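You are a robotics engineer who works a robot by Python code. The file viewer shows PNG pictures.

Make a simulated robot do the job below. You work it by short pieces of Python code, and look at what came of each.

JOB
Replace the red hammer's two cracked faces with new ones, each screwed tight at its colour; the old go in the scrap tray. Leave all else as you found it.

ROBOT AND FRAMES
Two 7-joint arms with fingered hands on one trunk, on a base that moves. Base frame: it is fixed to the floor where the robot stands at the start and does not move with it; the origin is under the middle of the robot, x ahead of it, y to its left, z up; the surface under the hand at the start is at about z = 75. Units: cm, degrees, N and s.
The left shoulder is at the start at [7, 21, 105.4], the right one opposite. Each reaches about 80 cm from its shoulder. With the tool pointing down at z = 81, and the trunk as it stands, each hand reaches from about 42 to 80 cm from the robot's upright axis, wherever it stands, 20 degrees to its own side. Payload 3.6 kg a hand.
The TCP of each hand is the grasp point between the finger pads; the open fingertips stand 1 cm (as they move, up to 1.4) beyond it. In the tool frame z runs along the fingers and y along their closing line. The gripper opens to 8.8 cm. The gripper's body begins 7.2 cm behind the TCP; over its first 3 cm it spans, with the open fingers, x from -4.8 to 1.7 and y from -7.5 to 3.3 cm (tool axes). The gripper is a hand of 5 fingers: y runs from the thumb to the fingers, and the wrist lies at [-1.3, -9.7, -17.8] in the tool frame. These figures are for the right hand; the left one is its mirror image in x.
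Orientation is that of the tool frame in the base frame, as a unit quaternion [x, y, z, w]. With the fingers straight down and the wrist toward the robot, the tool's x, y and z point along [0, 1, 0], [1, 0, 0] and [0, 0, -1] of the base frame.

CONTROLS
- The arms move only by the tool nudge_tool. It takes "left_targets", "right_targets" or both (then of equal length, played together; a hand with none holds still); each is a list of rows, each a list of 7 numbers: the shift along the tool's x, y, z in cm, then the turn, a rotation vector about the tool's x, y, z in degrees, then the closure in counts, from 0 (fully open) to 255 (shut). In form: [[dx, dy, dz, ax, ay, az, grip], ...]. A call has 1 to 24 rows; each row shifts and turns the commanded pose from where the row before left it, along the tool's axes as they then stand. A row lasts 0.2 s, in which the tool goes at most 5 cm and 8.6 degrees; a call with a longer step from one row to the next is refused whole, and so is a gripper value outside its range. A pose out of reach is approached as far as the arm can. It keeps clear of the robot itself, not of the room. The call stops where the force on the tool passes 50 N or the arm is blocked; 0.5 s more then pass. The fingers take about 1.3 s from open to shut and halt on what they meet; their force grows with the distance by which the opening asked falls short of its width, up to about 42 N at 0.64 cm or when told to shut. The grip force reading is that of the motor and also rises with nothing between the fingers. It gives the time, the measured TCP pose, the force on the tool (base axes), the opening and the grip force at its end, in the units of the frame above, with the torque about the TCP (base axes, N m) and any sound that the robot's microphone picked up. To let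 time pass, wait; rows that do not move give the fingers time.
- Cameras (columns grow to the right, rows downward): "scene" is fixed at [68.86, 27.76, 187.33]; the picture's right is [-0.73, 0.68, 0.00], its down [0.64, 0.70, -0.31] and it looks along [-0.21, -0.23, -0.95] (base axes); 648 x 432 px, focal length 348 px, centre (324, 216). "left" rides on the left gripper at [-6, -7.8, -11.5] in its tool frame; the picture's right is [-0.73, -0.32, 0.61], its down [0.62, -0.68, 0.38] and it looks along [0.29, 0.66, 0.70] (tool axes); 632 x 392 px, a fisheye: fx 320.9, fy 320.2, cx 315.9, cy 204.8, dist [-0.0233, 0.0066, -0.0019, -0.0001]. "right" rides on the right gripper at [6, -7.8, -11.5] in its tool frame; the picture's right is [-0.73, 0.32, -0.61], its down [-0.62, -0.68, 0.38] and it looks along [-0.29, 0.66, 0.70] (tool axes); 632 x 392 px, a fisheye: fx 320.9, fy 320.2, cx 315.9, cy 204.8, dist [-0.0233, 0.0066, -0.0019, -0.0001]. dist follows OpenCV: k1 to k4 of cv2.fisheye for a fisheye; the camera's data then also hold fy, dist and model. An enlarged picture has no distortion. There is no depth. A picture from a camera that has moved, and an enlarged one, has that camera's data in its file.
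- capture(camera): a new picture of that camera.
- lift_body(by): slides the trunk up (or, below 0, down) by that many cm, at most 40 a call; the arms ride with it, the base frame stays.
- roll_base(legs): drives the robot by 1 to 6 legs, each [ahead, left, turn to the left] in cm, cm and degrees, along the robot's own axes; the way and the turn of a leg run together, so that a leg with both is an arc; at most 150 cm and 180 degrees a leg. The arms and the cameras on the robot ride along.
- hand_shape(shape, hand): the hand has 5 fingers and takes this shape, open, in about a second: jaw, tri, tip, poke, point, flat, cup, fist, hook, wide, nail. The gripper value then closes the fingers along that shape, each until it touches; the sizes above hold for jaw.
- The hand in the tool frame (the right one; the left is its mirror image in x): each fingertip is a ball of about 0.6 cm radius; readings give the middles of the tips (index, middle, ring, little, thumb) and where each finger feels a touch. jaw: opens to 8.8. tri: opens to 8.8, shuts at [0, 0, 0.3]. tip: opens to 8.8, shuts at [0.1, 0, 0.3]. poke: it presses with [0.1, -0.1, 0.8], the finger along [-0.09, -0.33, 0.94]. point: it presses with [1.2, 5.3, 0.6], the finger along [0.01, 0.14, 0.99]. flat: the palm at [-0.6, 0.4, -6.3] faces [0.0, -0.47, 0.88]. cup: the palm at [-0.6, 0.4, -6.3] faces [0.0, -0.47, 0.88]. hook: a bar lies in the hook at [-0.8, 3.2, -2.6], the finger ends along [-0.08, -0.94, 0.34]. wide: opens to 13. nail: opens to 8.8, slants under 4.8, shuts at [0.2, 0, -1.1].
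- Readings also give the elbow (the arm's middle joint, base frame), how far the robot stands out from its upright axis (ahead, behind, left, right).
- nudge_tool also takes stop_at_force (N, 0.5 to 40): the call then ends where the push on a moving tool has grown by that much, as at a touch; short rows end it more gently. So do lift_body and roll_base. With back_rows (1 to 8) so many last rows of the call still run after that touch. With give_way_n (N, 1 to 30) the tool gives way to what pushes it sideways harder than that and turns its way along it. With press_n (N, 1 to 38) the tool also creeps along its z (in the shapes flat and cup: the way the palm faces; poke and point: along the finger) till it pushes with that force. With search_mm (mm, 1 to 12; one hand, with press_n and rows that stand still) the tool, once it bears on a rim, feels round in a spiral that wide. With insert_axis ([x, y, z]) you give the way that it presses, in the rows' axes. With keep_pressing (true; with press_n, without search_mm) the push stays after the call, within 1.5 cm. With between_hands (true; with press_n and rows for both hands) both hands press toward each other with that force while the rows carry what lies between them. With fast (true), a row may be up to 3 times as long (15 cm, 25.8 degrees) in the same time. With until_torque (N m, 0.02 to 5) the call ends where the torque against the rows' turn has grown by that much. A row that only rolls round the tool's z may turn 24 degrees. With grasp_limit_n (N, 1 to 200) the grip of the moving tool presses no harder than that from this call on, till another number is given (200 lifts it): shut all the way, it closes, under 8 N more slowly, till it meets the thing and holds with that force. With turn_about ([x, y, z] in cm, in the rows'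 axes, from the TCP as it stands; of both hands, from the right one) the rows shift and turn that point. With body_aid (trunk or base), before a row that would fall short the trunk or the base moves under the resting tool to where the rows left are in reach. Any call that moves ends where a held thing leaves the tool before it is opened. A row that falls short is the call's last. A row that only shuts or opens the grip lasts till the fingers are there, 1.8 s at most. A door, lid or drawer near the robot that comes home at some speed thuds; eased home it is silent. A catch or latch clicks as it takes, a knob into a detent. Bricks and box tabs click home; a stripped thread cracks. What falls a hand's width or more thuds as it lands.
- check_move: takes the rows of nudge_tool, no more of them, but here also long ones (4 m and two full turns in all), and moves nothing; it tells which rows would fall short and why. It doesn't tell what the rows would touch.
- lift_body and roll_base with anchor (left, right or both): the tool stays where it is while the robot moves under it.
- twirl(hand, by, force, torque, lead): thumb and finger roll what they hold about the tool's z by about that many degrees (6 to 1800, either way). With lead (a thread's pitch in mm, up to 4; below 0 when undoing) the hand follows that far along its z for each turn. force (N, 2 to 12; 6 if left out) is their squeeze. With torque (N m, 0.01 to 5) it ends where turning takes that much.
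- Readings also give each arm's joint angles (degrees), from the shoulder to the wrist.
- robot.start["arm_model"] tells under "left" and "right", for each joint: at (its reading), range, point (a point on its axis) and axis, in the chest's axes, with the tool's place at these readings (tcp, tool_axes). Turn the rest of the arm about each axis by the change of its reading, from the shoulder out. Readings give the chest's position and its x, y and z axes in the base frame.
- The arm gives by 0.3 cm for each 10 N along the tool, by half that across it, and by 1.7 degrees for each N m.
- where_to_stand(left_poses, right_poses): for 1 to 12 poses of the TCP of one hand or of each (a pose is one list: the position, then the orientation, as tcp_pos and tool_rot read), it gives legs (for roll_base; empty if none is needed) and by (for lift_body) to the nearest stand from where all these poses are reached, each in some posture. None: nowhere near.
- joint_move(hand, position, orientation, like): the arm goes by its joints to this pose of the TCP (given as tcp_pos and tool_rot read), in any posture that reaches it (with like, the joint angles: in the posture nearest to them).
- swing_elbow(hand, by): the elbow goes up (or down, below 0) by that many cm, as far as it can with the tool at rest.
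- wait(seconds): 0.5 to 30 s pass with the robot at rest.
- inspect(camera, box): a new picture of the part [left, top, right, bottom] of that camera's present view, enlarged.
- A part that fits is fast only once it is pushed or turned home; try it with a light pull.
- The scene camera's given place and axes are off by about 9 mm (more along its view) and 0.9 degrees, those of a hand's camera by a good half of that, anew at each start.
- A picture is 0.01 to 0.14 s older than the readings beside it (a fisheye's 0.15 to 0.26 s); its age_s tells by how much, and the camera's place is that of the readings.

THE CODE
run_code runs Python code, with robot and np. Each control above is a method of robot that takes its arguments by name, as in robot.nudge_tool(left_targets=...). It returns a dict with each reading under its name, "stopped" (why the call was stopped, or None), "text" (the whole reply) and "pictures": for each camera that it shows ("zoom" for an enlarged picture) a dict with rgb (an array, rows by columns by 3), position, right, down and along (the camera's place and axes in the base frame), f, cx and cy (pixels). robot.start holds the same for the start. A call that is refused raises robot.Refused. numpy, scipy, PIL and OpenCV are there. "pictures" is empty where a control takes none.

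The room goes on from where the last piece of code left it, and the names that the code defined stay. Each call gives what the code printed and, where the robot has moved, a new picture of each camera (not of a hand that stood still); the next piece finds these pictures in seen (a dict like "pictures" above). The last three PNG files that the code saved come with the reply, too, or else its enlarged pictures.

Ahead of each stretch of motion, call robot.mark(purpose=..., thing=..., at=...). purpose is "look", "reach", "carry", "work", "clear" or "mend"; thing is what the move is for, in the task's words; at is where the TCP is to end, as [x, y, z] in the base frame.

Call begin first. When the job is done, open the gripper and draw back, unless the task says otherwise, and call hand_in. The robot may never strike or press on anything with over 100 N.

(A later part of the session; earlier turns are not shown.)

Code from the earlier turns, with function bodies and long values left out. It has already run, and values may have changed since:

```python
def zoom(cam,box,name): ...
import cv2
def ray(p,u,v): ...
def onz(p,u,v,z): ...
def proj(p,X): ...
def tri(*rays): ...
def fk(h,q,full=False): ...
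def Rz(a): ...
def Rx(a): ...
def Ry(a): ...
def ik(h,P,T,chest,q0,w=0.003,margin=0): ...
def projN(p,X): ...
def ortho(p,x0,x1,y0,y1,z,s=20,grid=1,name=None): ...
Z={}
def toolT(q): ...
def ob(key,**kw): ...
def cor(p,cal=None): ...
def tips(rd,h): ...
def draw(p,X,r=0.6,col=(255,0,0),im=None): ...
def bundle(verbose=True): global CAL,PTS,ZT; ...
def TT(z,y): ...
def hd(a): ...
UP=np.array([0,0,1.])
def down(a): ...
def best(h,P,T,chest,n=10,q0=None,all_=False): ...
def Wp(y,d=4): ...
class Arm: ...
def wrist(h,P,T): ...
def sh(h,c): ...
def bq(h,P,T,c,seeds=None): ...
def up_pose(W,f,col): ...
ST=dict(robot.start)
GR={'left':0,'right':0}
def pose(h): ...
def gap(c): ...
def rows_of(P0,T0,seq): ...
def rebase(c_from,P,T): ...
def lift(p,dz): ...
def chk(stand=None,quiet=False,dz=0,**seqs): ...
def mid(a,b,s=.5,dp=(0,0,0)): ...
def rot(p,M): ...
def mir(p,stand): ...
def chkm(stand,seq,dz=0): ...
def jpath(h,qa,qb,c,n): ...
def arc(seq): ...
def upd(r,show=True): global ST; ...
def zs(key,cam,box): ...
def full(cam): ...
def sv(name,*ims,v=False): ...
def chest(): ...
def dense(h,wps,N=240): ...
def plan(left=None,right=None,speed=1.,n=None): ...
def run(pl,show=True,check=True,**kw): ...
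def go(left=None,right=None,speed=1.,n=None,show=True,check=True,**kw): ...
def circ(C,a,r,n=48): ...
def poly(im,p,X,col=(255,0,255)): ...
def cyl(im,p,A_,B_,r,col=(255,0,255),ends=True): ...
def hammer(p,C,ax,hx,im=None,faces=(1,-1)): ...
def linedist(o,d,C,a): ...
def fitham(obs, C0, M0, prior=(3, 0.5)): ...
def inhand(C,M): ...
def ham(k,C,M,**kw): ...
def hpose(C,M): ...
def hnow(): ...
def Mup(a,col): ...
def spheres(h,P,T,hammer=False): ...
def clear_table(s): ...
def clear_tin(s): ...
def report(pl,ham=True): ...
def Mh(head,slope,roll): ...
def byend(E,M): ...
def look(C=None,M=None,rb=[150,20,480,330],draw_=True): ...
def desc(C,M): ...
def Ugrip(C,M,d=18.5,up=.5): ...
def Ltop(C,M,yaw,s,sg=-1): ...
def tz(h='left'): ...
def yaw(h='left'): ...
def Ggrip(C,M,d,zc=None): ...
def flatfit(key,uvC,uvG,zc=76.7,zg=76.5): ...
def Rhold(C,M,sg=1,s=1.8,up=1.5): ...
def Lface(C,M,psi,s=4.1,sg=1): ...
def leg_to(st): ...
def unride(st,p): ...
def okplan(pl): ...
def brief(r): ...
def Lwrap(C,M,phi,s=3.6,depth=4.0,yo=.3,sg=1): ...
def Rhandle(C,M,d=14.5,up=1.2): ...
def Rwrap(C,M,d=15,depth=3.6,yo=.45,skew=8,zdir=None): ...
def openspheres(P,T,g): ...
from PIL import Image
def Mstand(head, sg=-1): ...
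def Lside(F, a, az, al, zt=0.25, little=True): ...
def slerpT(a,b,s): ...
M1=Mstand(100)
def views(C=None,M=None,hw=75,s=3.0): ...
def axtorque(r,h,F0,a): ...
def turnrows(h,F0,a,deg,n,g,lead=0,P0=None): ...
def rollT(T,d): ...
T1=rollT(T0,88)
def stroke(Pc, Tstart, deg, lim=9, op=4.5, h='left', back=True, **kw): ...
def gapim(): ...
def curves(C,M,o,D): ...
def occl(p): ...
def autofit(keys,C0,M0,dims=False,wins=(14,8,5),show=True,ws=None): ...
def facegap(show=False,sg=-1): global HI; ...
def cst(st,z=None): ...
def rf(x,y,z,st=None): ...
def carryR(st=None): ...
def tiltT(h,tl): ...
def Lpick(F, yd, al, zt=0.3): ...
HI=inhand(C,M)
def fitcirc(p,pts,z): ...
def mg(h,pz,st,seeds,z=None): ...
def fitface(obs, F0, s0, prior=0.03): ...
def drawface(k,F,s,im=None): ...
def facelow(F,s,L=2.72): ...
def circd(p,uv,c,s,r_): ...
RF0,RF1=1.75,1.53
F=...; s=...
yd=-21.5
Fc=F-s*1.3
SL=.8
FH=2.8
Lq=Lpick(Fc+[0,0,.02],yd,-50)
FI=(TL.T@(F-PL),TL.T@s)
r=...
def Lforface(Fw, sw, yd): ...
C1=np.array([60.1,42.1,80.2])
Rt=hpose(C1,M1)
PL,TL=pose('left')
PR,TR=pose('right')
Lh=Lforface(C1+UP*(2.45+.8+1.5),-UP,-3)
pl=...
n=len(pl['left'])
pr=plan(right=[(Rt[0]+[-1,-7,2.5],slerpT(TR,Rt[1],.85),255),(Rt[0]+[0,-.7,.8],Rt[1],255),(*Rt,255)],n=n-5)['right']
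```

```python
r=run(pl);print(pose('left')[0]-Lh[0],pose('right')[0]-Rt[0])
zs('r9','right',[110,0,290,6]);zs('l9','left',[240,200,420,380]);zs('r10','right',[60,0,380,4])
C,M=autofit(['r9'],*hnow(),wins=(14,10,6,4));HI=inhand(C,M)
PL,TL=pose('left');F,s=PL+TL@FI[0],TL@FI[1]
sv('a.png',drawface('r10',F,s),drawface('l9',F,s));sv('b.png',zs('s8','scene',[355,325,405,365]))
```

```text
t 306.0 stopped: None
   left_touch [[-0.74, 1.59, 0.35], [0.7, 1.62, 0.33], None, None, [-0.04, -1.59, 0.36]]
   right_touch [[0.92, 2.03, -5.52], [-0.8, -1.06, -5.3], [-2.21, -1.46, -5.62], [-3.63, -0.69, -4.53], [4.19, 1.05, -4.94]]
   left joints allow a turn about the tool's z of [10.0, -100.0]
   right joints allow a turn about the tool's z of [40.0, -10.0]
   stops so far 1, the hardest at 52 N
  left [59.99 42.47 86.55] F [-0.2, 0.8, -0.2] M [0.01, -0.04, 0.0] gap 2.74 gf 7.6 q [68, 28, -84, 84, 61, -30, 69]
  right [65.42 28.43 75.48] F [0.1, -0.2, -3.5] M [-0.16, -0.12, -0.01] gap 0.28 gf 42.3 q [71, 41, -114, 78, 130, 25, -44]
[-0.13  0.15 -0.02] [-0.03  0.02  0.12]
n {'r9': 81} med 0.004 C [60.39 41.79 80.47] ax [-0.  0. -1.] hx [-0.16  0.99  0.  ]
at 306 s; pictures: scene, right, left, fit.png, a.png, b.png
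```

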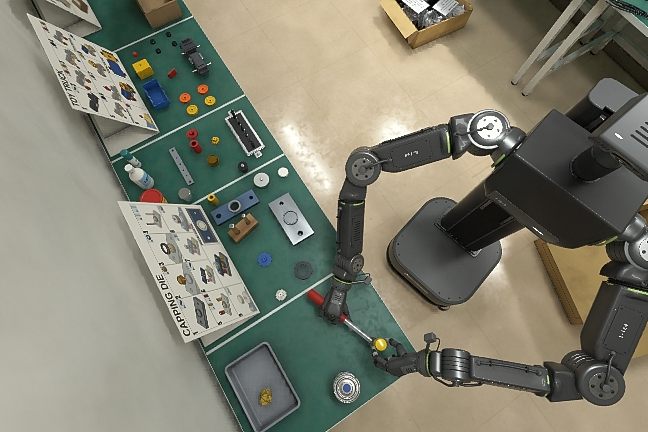

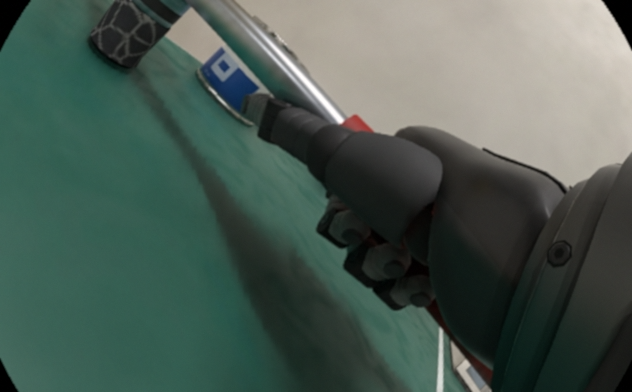

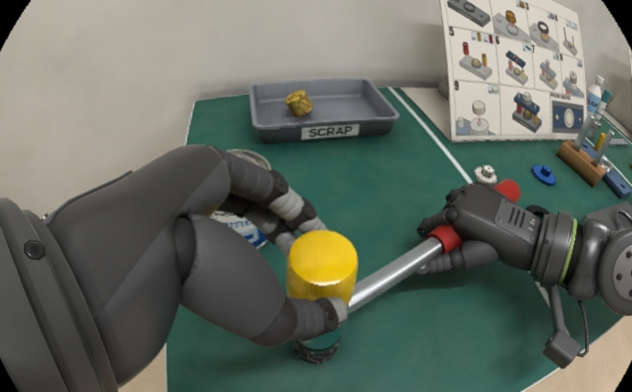

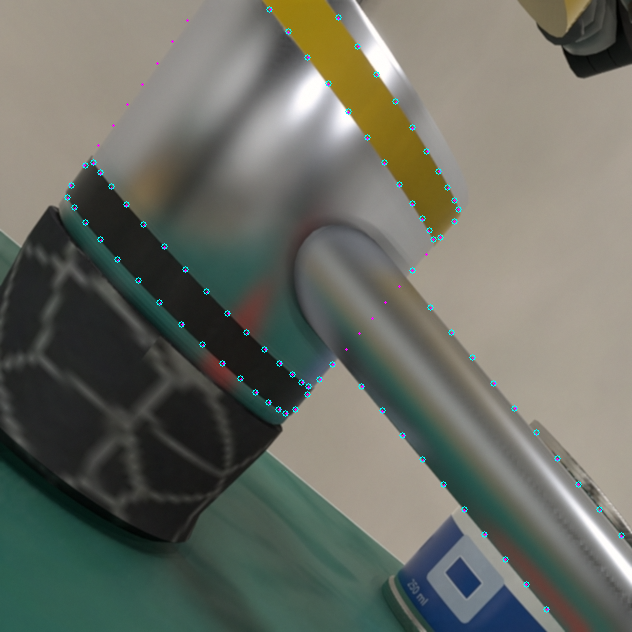

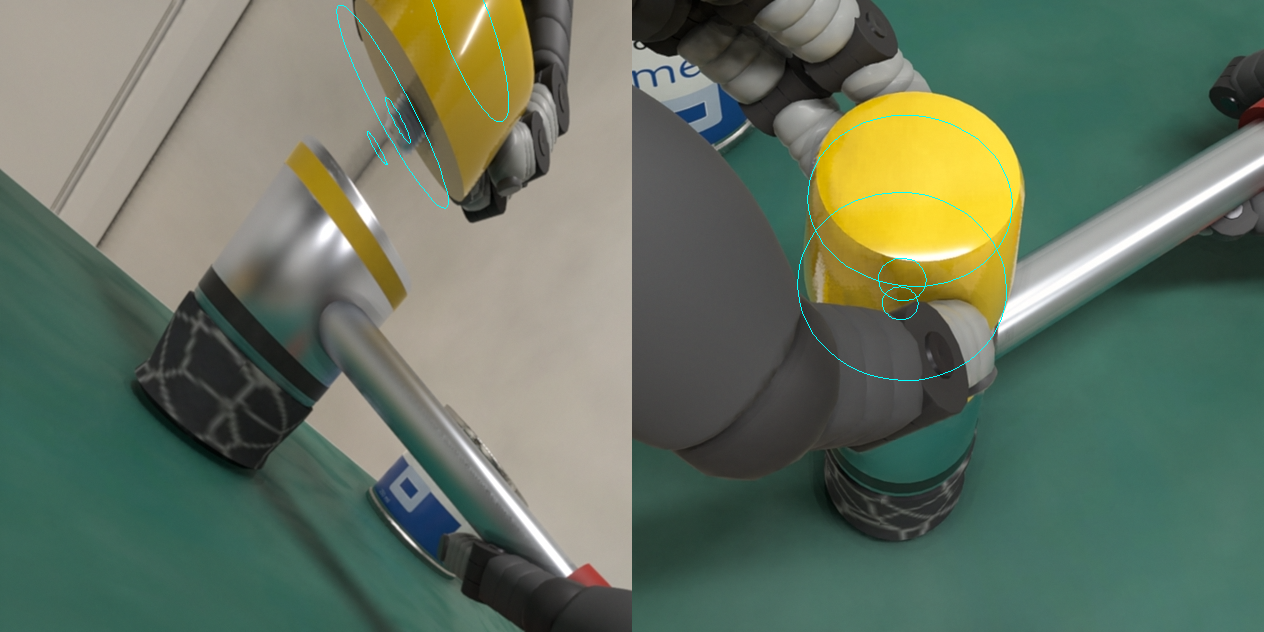

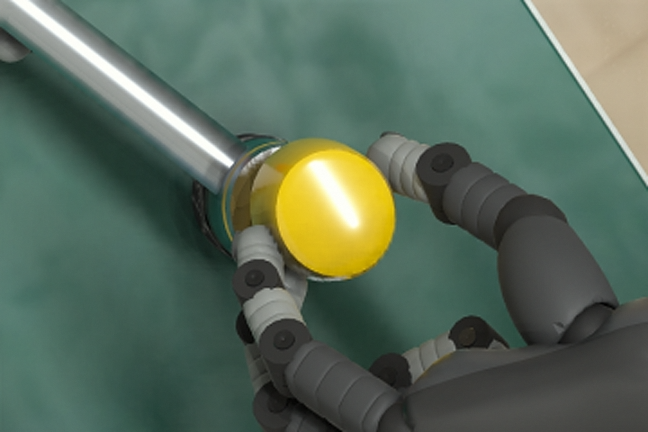

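```python
def crop(k,x0,y0,w,h,f=3,step=10):
    im=cv2.resize(Z[k]['rgb'][y0:y0+h,x0:x0+w],None,fx=f,fy=f,interpolation=cv2.INTER_CUBIC)
    for x in range(-(-x0//20)*20,x0+w,20):cv2.line(im,(int((x-x0+.5)*f),0),(int((x-x0+.5)*f),6),(255,0,0),1);cv2.putText(im,str(x),(int((x-x0)*f)-10,18),0,.35,(255,0,0),1)
    for y in range(-(-y0//20)*20,y0+h,20):cv2.line(im,(0,int((y-y0+.5)*f)),(6,int((y-y0+.5)*f)),(255,0,0),1);cv2.putText(im,str(y),(8,int((y-y0)*f)+5),0,.35,(255,0,0),1)
    return im
sv('a.png',crop('r10',280,0,280,320,3))
zs('l11','left',[255,220,395,360]);sv('b.png',Z['l11']['rgb'],zs('l12','left',[280,305,360,385]))
```

```text
at 306 s; pictures: a.png, b.png
```

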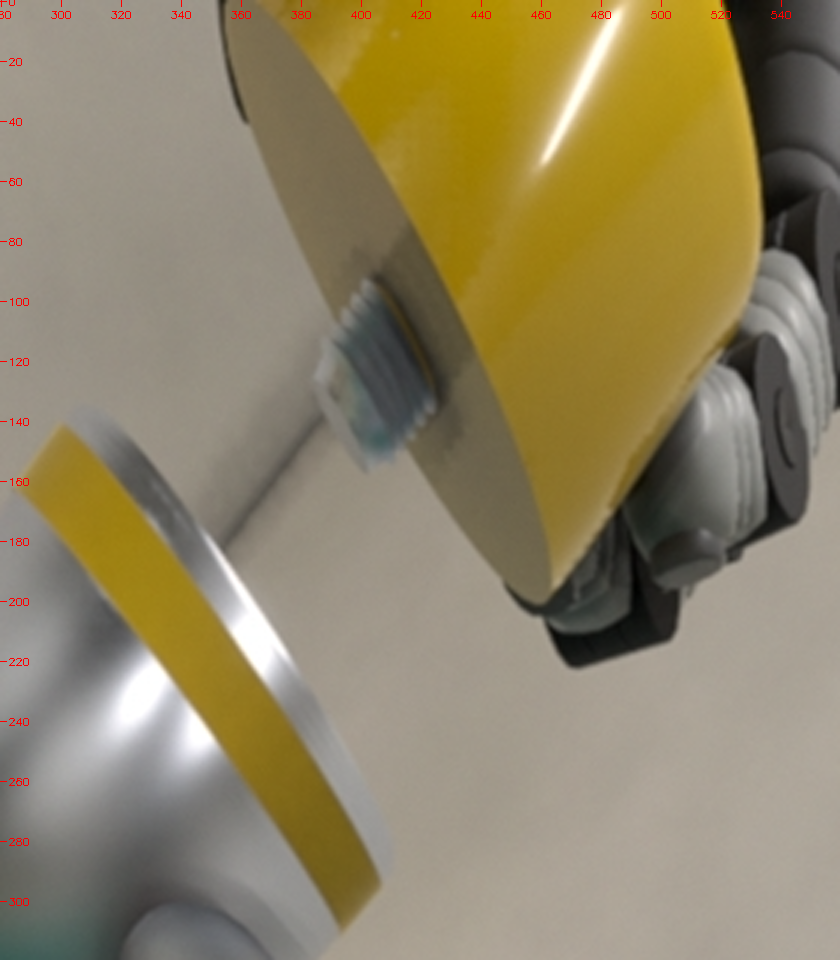

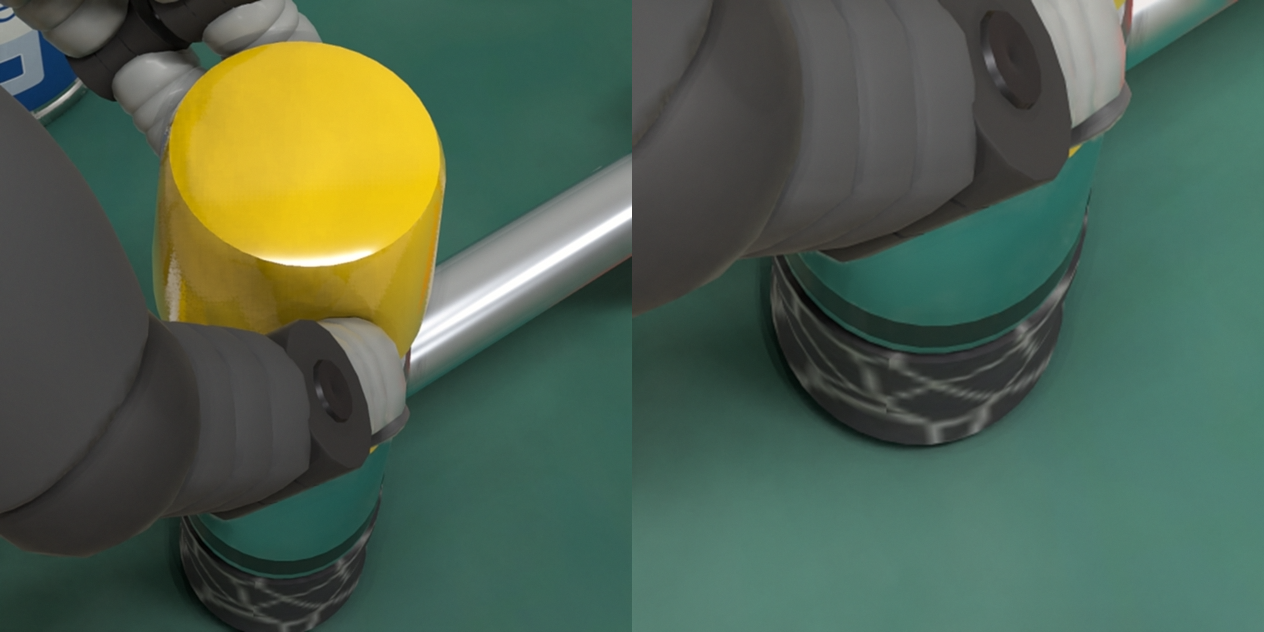

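```python
RT=1.47
oR=[('r10',('circ',0,RF0),[(380,13.3),(403.3,48.3),(430,96.7),(453.3,146.7),(463.3,186.7),(461.7,200.7),(443.3,188.3),(420,154),(386.7,96.7),(366.7,50),(356,10)]),('r10',('circ',0,.4),[(404,92),(426,133.3)]),('r10',('pt',SL),[(393.3,142.3)]),('r10',('side',),[(480,178.3),(513.3,130)])]
oL=[('l11',('circ',-FH,RT),[(170,148),(215,68),(298,42),(385,68),(441,150),(410,226),(320,266),(225,240)]),('l11',('side',),[(157,190),(153,250),(441,220),(430,300)]),('l11',('circ',0,RF0),[(405,352),(160,312)])]
oS=[('s8',('circ',-FH,RT),[(277,213),(330,151),(395,212),(342,277)]),('s8',('circ',0,RF0),[(252,205),(270,160),(310,139)])]
Fa,sa=fitface(oR+oL+oS,F+[0,0,.3],s);print('all',Fa,sa.round(3))
for nm,o in(('R',oR),('L',oL),('S',oS)):
    f_,s_=fitface(o,Fa,sa,prior=.05);print(nm,f_,s_.round(3),'tip',f_+s_*SL)
sv('a.png',drawface('r10',Fa,sa),drawface('l11',Fa,sa))
for ks in(['r10'],['l11','l12'],['s8'],['r9','r10','l11','l12','s8']):
    c_,m_=autofit(ks,C,M,wins=(14,8,5));print(ks,'hole',c_-m_[:,1]*2.42)
    if ks==['s8']:sv('b.png',np.array(Image.open('fit.png')))
Image.open('fit.png').crop((1264,0,2528,632)).save('fit.png')
```

```text
face rms 0.049 0.18
all [60.03 42.11 85.35] [ 0.04 -0.02 -1.  ]
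face rms 0.018 0.03
R [59.95 41.9  85.31] [ 0.01  0.01 -1.  ] tip [59.96 41.9  84.51]
face rms 0.021 0.05
L [60.06 42.11 85.18] [ 0.04 -0.01 -1.  ] tip [60.09 42.1  84.38]
face rms 0.004 0.01
S [59.97 42.1  85.41] [ 0.    0.02 -1.  ] tip [59.98 42.11 84.61]
n {'r10': 96} med 0.01 C [60.4  41.83 80.46] ax [-0.01 -0.   -1.  ] hx [-0.17  0.99 -0.  ] 
['r10'] hole [60.42 41.83 82.88]
n {'l11': 46, 'l12': 30} med 0.005 C [60.41 41.77 80.16] ax [ 0.02 -0.   -1.  ] hx [-0.19  0.98 -0.  ] 
['l11', 'l12'] hole [60.37 41.77 82.58]
n {'s8': 71} med 0.01 C [60.08 42.17 77.21] ax [ 0.01 -0.04 -1.  ] hx [-0.18  0.98 -0.04] 
['s8'] hole [60.06 42.26 79.63]
n {'r9': 80, 'r10': 95, 'l11': 45, 'l12': 29, 's8': 63} med 0.01 C [60.38 41.81 80.46] ax [-0.01 -0.   -1.  ] hx [-0.18  0.98 -0.  ] 
['r9', 'r10', 'l11', 'l12', 's8'] hole [60.4  41.82 82.88]
at 306 s; pictures: a.png, b.png, fit.png
```

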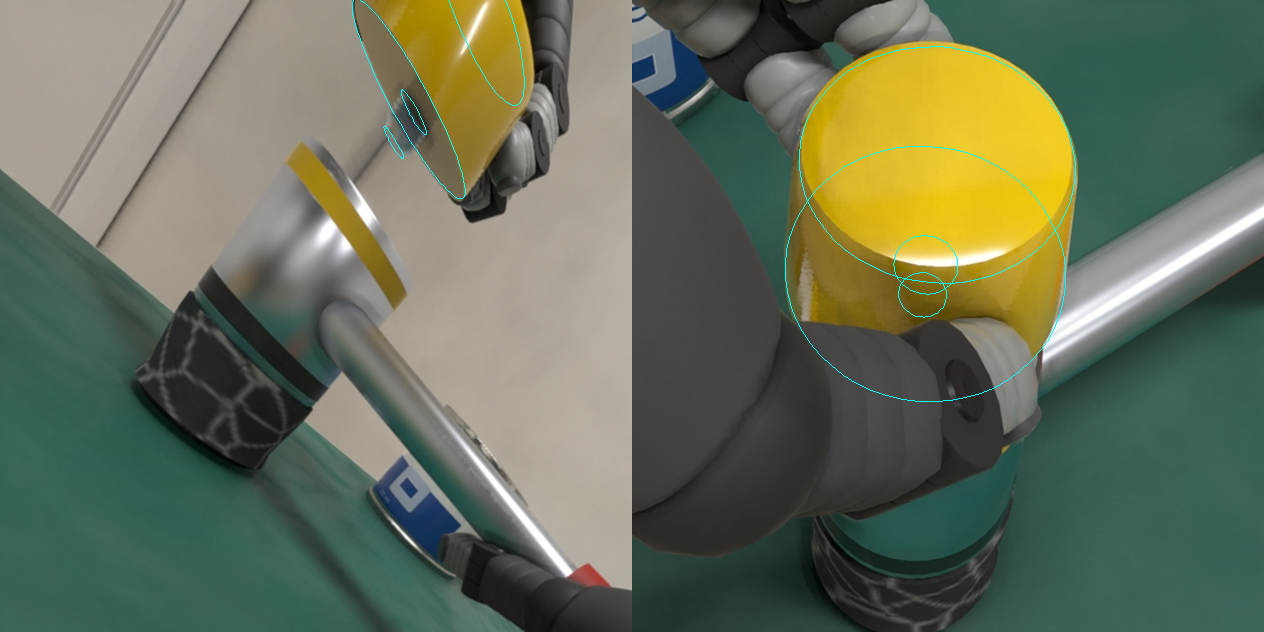

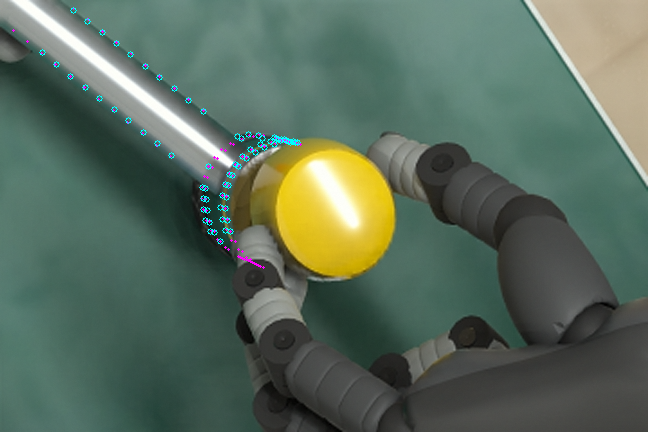

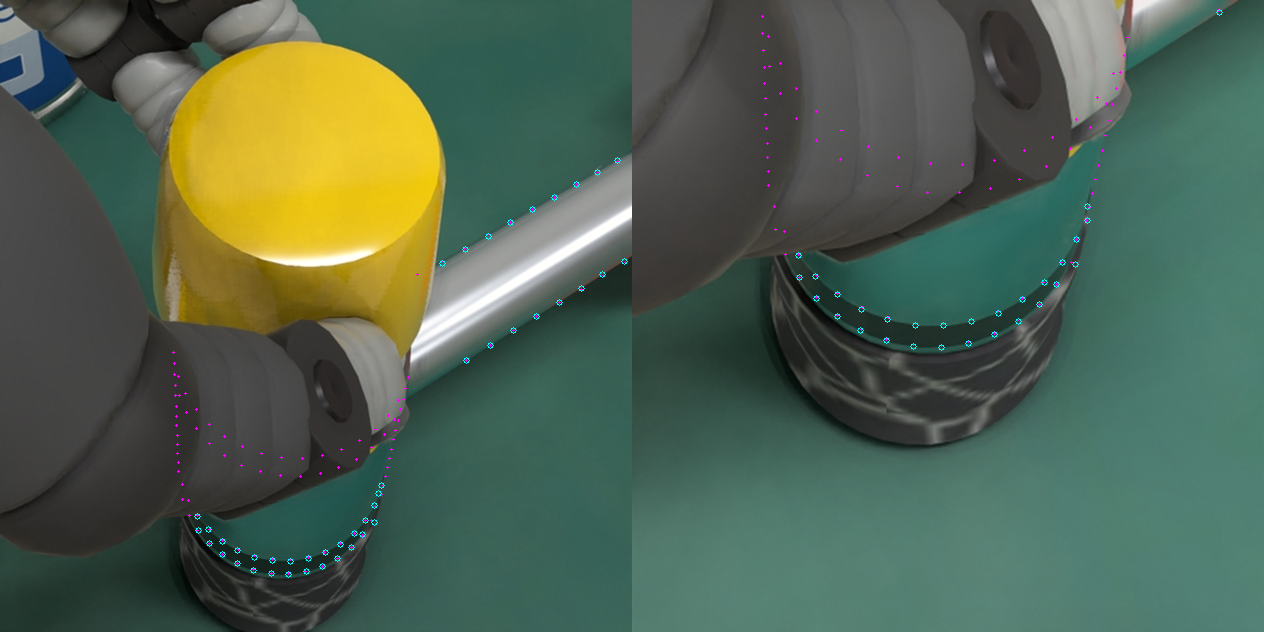

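```python
PL,TL=pose('left');FI=(TL.T@(np.array([60.05,42.11,85.3])-PL),TL.T@np.array([.02,0,-1.]))
tg=PL+[.32,-.32,-1.3]
r=go(left=[(tg,TL,255)],speed=.25);print(pose('left')[0]-tg)
zs('r9','right',[110,0,290,6]);zs('r10','right',[90,0,330,4]);zs('l11','left',[255,220,395,360])
sv('a.png',crop('r10',280,0,340,300,3));sv('b.png',Z['l11']['rgb'],zs('s8','scene',[362,330,398,360]))
```

```text
t 307.2 stopped: None
   left_touch [[-0.7, 1.55, 0.26], [0.71, 1.67, 0.42], None, None, [0.07, -1.58, 0.28]]
   right_touch [[0.95, 1.96, -5.5], [-0.83, -1.03, -5.3], [-2.2, -1.56, -5.62], [-3.57, -0.7, -4.57], [4.18, 1.0, -4.87]]
   left joints allow a turn about the tool's z of [10.0, -100.0]
   stops so far 1, the hardest at 52 N
  left [60.32 42.04 85.24] F [0.4, 0.1, 0.2] M [0.03, 0.02, -0.03] gap 2.74 gf 7.7 q [67, 26, -84, 81, 61, -29, 68]
  right [65.41 28.44 75.48] F [-0.3, 0.8, -4.2] M [-0.17, -0.16, 0.0] gap 0.28 gf 42.8 q [71, 41, -114, 78, 130, 25, -44]
[ 0.01 -0.11 -0.01]
at 307 s; pictures: scene, left, a.png, b.png
```

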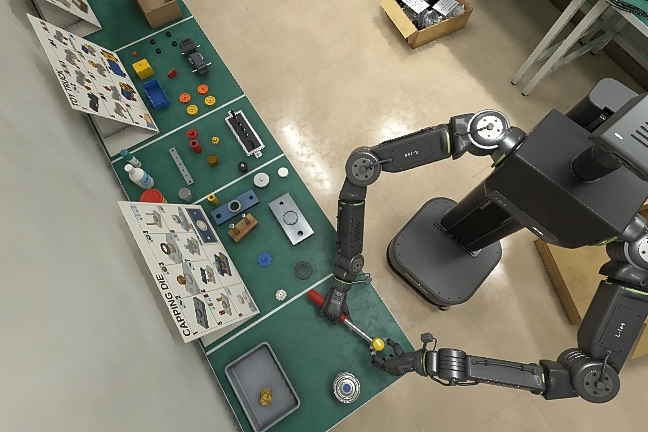

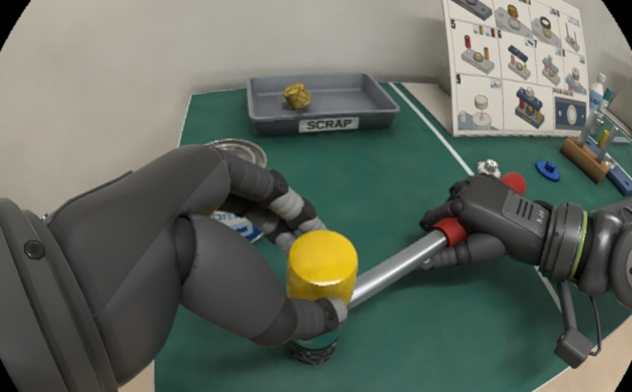

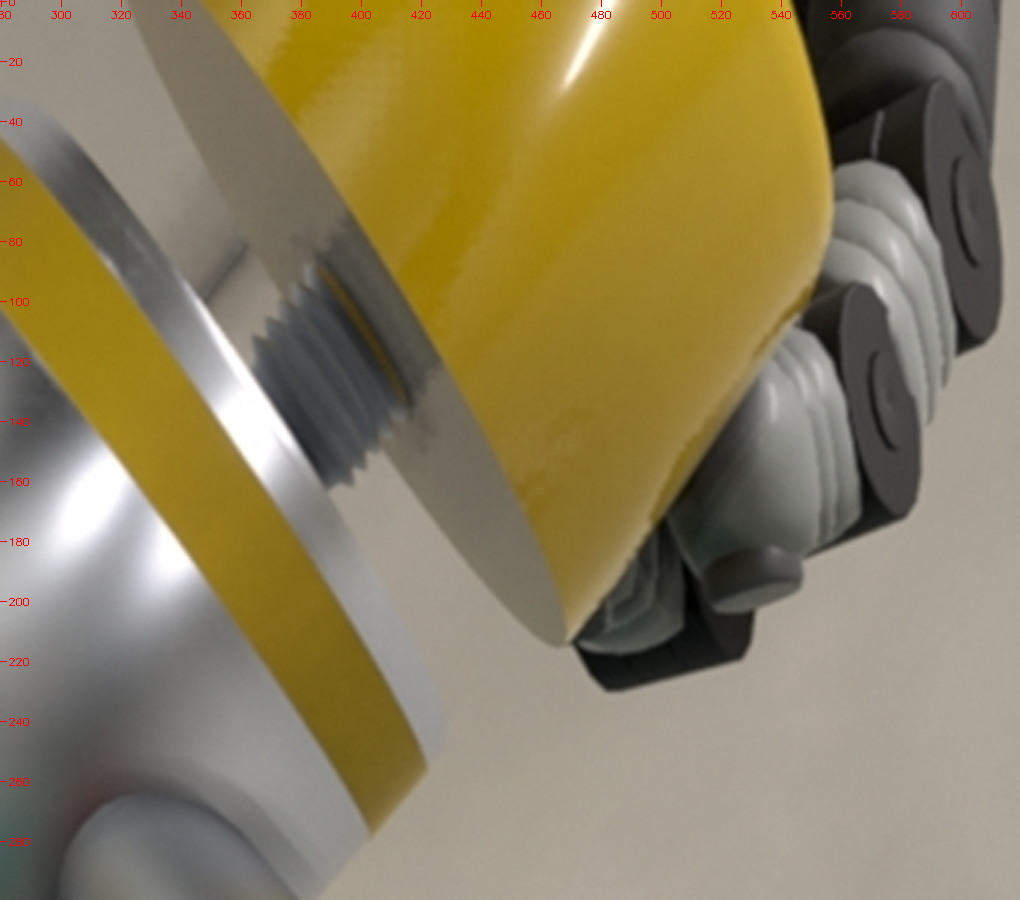

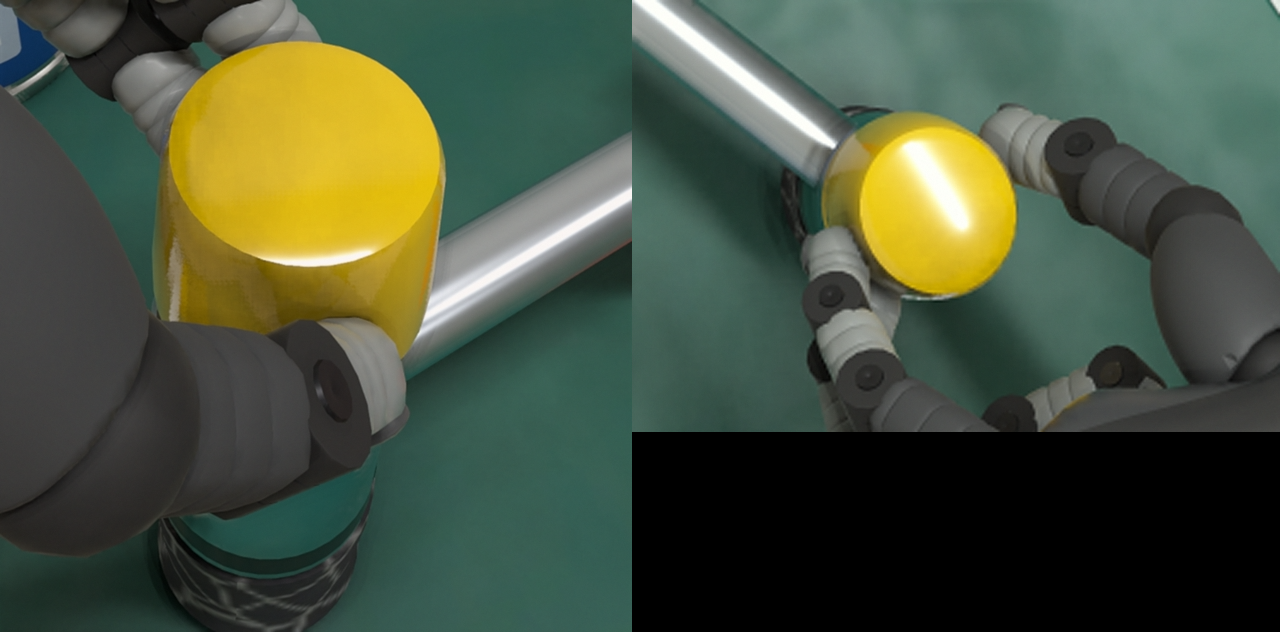

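```python
oR=[('r10',('circ',0,RF0),[(360,15),(395,68.3),(426.7,120),(456.7,173.3),(469.3,208.3),(467.3,215.7),(443.3,195),(413.3,155),(365,85),(330,20)]),('r10',('circ',0,.4),[(384,86),(417.3,136.7)]),('r10',('side',),[(500,173.3),(540,115)])]
PL,TL=pose('left');F,s=PL+TL@FI[0],TL@FI[1]
out={}
for nm,o,ks in(('R',oR,['r10']),('L',oL,['l11'])):
    f_,s_=fitface(o,F,s,prior=.05);c_,m_=autofit(ks,C,M,wins=(12,8,5),show=False);hole=c_-m_[:,1]*2.42;tip=f_+s_*SL
    v=hole-cor(Z[ks[0]])['position'];v[2]=0;v/=np.linalg.norm(v);w=np.cross(UP,v);d=hole-tip
    print(nm,'tip',tip,s_.round(3),'hole',hole,m_[:,1].round(3),'d',d,'lateral',round(d@w,2),w);out[nm]=(w[:2],d@w)
dl=np.linalg.solve(np.array([o[0] for o in out.values()]),[o[1] for o in out.values()]);print(dl)
```

```text
face rms 0.016 0.03
R tip [60.13 41.23 82.93] [ 0.03  0.01 -1.  ] hole [60.39 41.81 82.88] [-0.01  0.   -1.  ] d [ 0.26  0.58 -0.05] lateral 0.08 [-0.85  0.52  0.  ]
face rms 0.021 0.05
L tip [60.4  41.71 83.05] [ 0.04 -0.01 -1.  ] hole [60.43 41.95 82.77] [-0.01 -0.03 -1.  ] d [ 0.03  0.24 -0.28] lateral 0.23 [ 0.44  0.9  -0.  ]
[0.05 0.23]
at 307 s; pictures: none, as the robot has not moved
```

```python
PL,TL=pose('left');tg=PL+[0.02,.15,0]
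seq=[(tg-UP*.1,TL,255)]+[(tg-UP*(.1+.12*k),TL,255) for k in range(1,9)]
robot.mark(purpose='work',thing='new yellow face',at=list(map(float,tg-UP*.7)))
r=run({'left':seq},stop_at_force=3);print(pose('left')[0]-PL)
zs('r10','right',[90,0,330,4]);zs('l11','left',[255,220,395,360])
sv('a.png',crop('r10',240,0,380,300,3));sv('b.png',Z['l11']['rgb'],zs('s8','scene',[362,330,398,360]))
```

```text
t 309.5 stopped: stopped in row 9 (left hand): the force on the tool changed by as much as was asked; the commanded pose now lies on the row's line, as far along as the tool got
   left_touch [[-0.75, 1.57, 0.23], [0.65, 1.61, 0.38], None, None, [-0.09, -1.66, 0.34]]
   right_touch [[0.86, 2.05, -5.5], [-0.92, -0.95, -5.35], [-2.17, -1.45, -5.61], [-3.55, -0.76, -4.56], [4.23, 1.0, -4.84]]
   left joints allow a turn about the tool's z of [10.0, -100.0]
   stops so far 1, the hardest at 52 N
   stopped in row 9 (left hand) the force on the tool changed by as much as was asked; the commanded pose now lies on the row's line, as far along as the tool got
  left [60.26 42.25 84.62] F [1.0, 0.1, 0.2] M [0.0, 0.01, 0.03] gap 2.82 gf 7.7 q [66, 26, -84, 81, 61, -28, 68]
  right [65.4  28.41 75.46] F [-0.7, -0.4, -4.5] M [-0.22, -0.22, 0.03] gap 0.28 gf 41.6 q [70, 41, -114, 78, 129, 25, -44]
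STOPPED stopped in row 9 (left hand): the force on the tool changed by as much as was asked; the commanded pose now lies on the row's line, as far along as the tool got
[-0.06  0.21 -0.62]
at 309 s; pictures: scene, left, a.png, b.png
```

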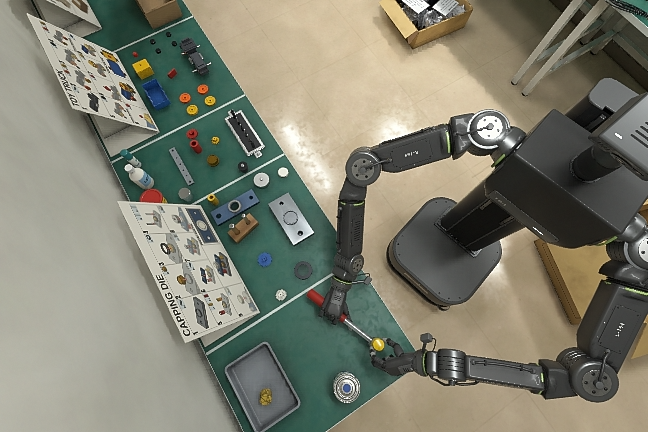

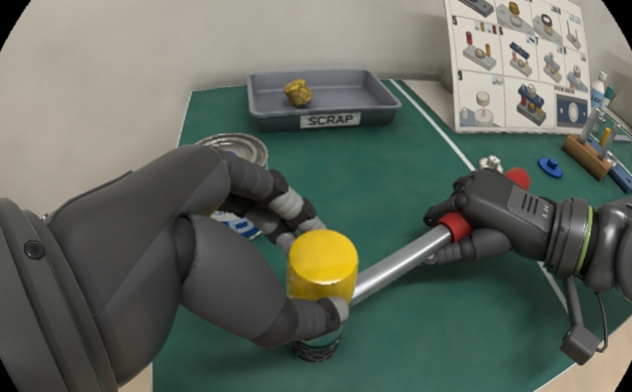

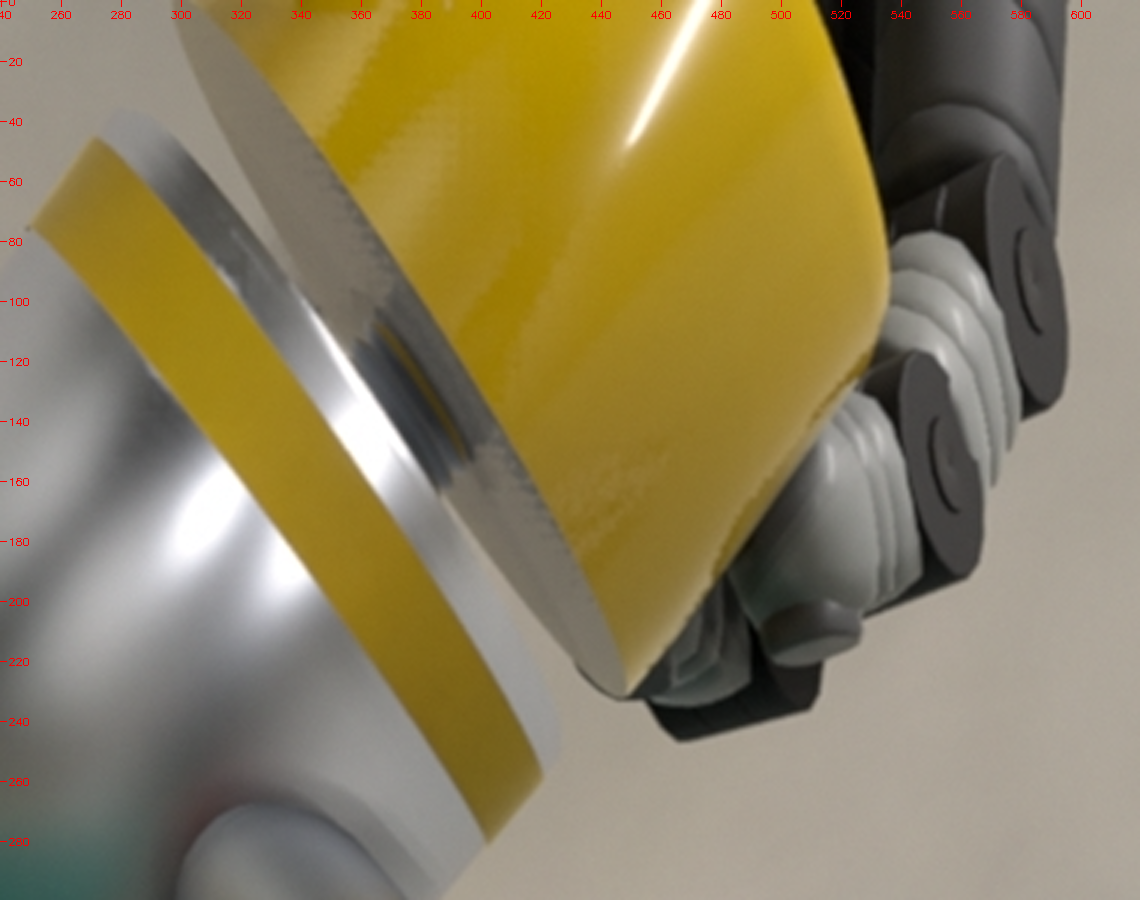

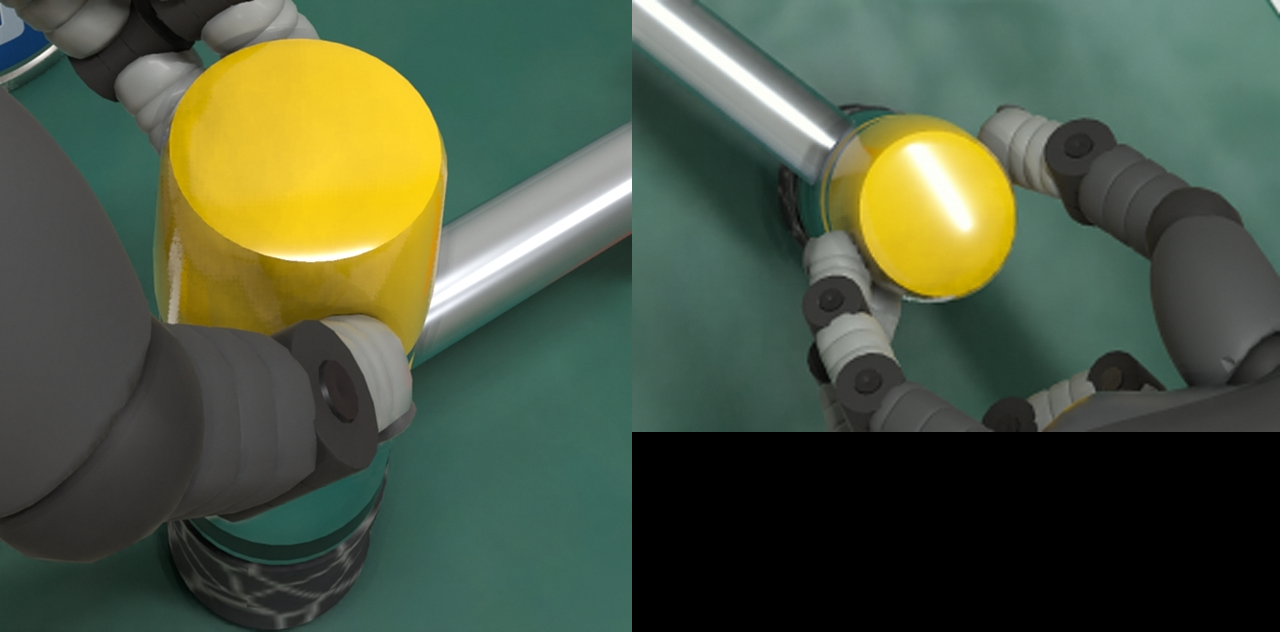

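```python
g=facegap();C,M=hnow()
PL,TL=pose('left');Fw=PL+TL@FI[0];print(Fw)
Lc=np.array([60.38,41.9,84.85]);T2=T1@Rz(-135)
r=upd(robot.nudge_tool(left_targets=[[0,0,0,0,0,0,gap(4.7)]]),False);GR['left']=gap(4.7);print(pose('left')[0]-PL)
pl=plan(left=[(*Lpick(Lc-UP*.1,20,12),gap(4.8)),(Lc,T2,gap(4.6))],speed=.95);print(okplan(pl))
r=run(pl);print(pose('left')[0]-Lc)
g=facegap();zs('l9','left',[270,210,420,360]);sv('a.png',crop('r9',230,0,400,280,2),Z['l9']['rgb'])
```

```text
gap 0.53 10 C [60.41 41.95 80.25] ax [-0.01 -0.01 -1.  ]
[60.32 41.89 83.37]
[-0.02  0.03 -0.02]
every row is in reach
t 314.4 stopped: None
   right_touch [[0.88, 1.99, -5.52], [-0.79, -1.02, -5.3], [-2.25, -1.47, -5.59], [-3.55, -0.8, -4.67], [4.23, 1.05, -4.75]]
   left joints allow a turn about the tool's z of [90.0, -10.0]
   stops so far 1, the hardest at 52 N
  left [60.44 41.76 84.73] F [-0.7, 0.6, 0.2] M [-0.01, 0.01, 0.01] gap 4.66 gf 0.1 q [92, -14, -121, 50, 77, -81, 116]
  right [65.36 28.39 75.5 ] F [0.0, 0.5, -6.0] M [-0.25, -0.16, -0.03] gap 0.28 gf 42.4 q [70, 41, -114, 78, 130, 25, -45]
[ 0.06 -0.14 -0.12]
   gap 0.53 9 C [60.35 41.97 80.38] ax [-0. -0. -1.]
at 314 s; pictures: scene, left, a.png
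```

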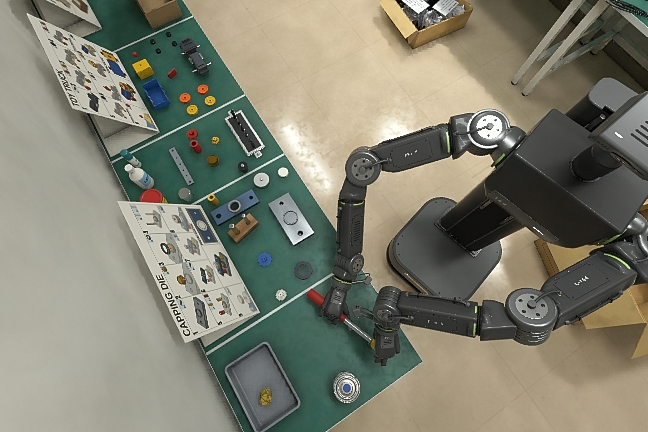

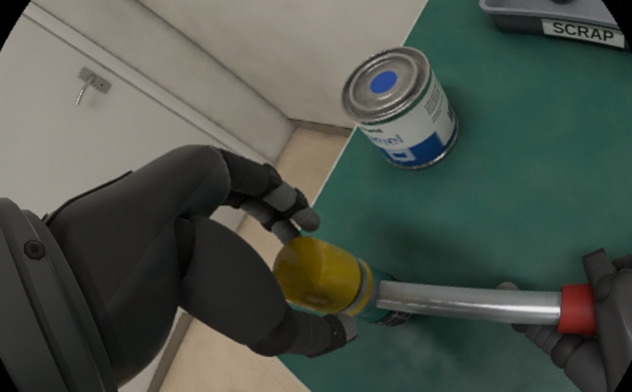

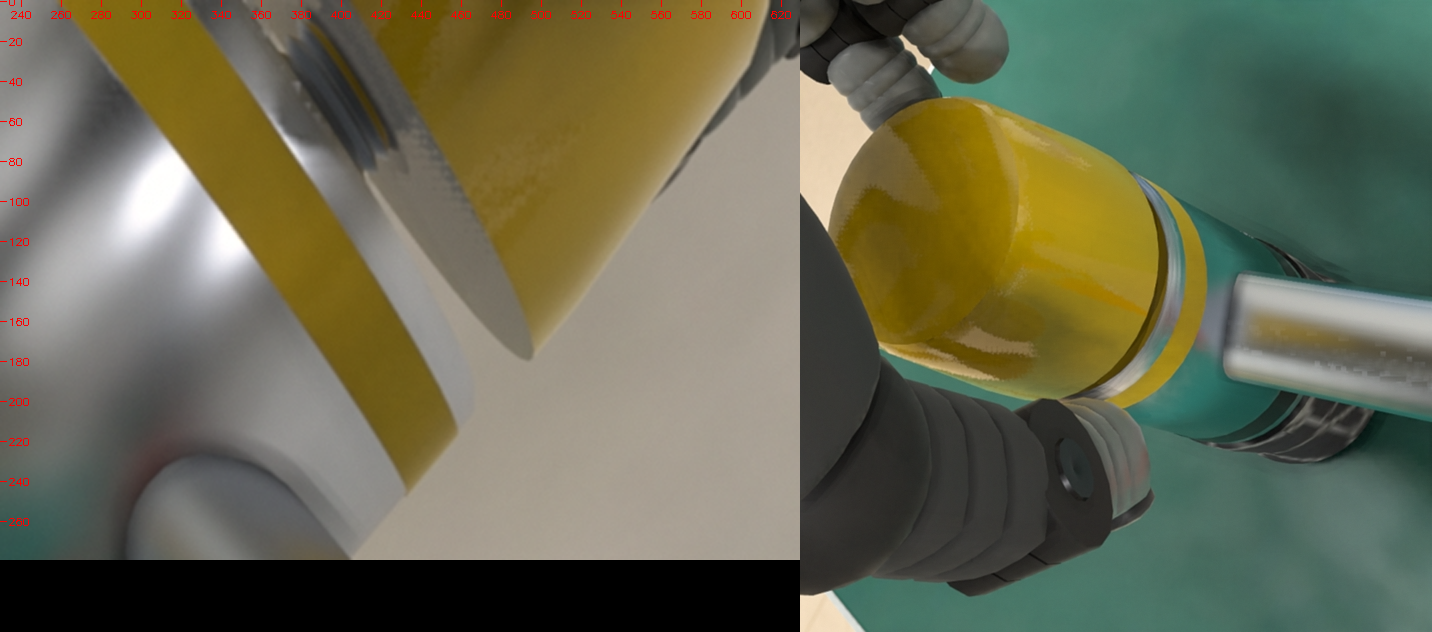

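```python
c_,m_=autofit(['l9'],*hnow(),wins=(14,8,5));print(c_-m_[:,1]*4.2,pose('left')[0])
def strokeIn(Pc,Tstart,deg,lim=9,op=4.5,back=True,push=.15,**kw):
    h='left';P,T=pose(h);rows=[];g=gap(op)
    if GR[h]>g+5:rows.append([0,0,0,0,0,0,g])
    tw=np.degrees(np.arctan2((T.T@Tstart)[1,0],(T.T@Tstart)[0,0]))
    if back and tw*deg>0 and abs(tw)>90:tw-=360*np.sign(deg)
    f=np.sign(tw)*min(7,abs(tw));rest=tw-f
    if abs(tw)>2 or np.linalg.norm(P-Pc)>.2:rows+=rows_of(P,T,[(Pc,Tstart@Rz(-rest),g)])
    n=int(np.ceil(abs(rest)/23.8));rows+=[[0,0,0,0,0,float(rest/max(n,1)),g]]*n
    rows.append([0,0,0,0,0,0,255]);f=np.sign(deg)*8;rows.append([0,0,push,0,0,float(f),255]);d=deg-f
    n=int(np.ceil(abs(d)/23.8));rows+=[[0,0,0,0,0,float(d/n),255]]*n
    r=upd(robot.nudge_tool(left_targets=rows,grasp_limit_n=lim,**kw),False);GR[h]=255
    a=pose(h)[1][:,2]
    print('t',r['time'],r['stopped'],'P',r[h+'_tcp_pos'],'F',r[h+'_force'],'tq %.2f'%(np.array(r[h+'_ft_torque'])@a),'gap',r[h+'_finger_gap'],r[h+'_finger_force'],'tips',[r[h+'_fingertips'][i] for i in(0,1,4)],'R',r['right_force'],r['right_tcp_pos'],[(k,v) for k,v in r.items() if 'sound' in k or 'hear' in k])
    return r
Lc=np.array([60.4,41.88,84.75]);ims=[gapim()]
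for k in range(2):
    r=strokeIn(Lc,T2,135,back=k>0,push=.18);Lc=Lc-[0,0,.04]
    g=facegap();ims.append(gapim())
    if r['stopped']:break
sv('a.png',*ims)
```

```text
n {'l9': 65} med 0.006 C [60.41 41.94 80.36] ax [-0.01  0.   -1.  ] hx [-0.19  0.98  0.  ] 
[60.43 41.93 84.56] [60.44 41.76 84.73]
t 317.7 None P [60.48, 41.69, 84.82] F [-2.0, 1.8, 3.0] tq -0.03 gap 2.42 8.8 tips [[-0.79, 1.76, 0.43], [0.64, 1.89, 0.37], [-0.04, -1.98, 0.3]] R [1.9, -0.8, -5.5] [65.52, 28.36, 75.36] []
   gap 0.48 10 C [60.59 41.78 80.25] ax [-0.02 -0.   -1.  ]
t 323.8 None P [60.36, 41.75, 84.37] F [1.6, -0.4, 1.7] tq -0.06 gap 2.64 9.5 tips [[-0.77, 1.8, 0.48], [0.82, 1.91, 0.32], [-0.09, -1.98, 0.21]] R [-1.1, 2.1, -4.6] [65.59, 28.37, 75.45] []
   gap 0.43 10 C [60.41 41.96 80.24] ax [-0.01 -0.01 -1.  ]
at 324 s; pictures: scene, left, fit.png, a.png
```

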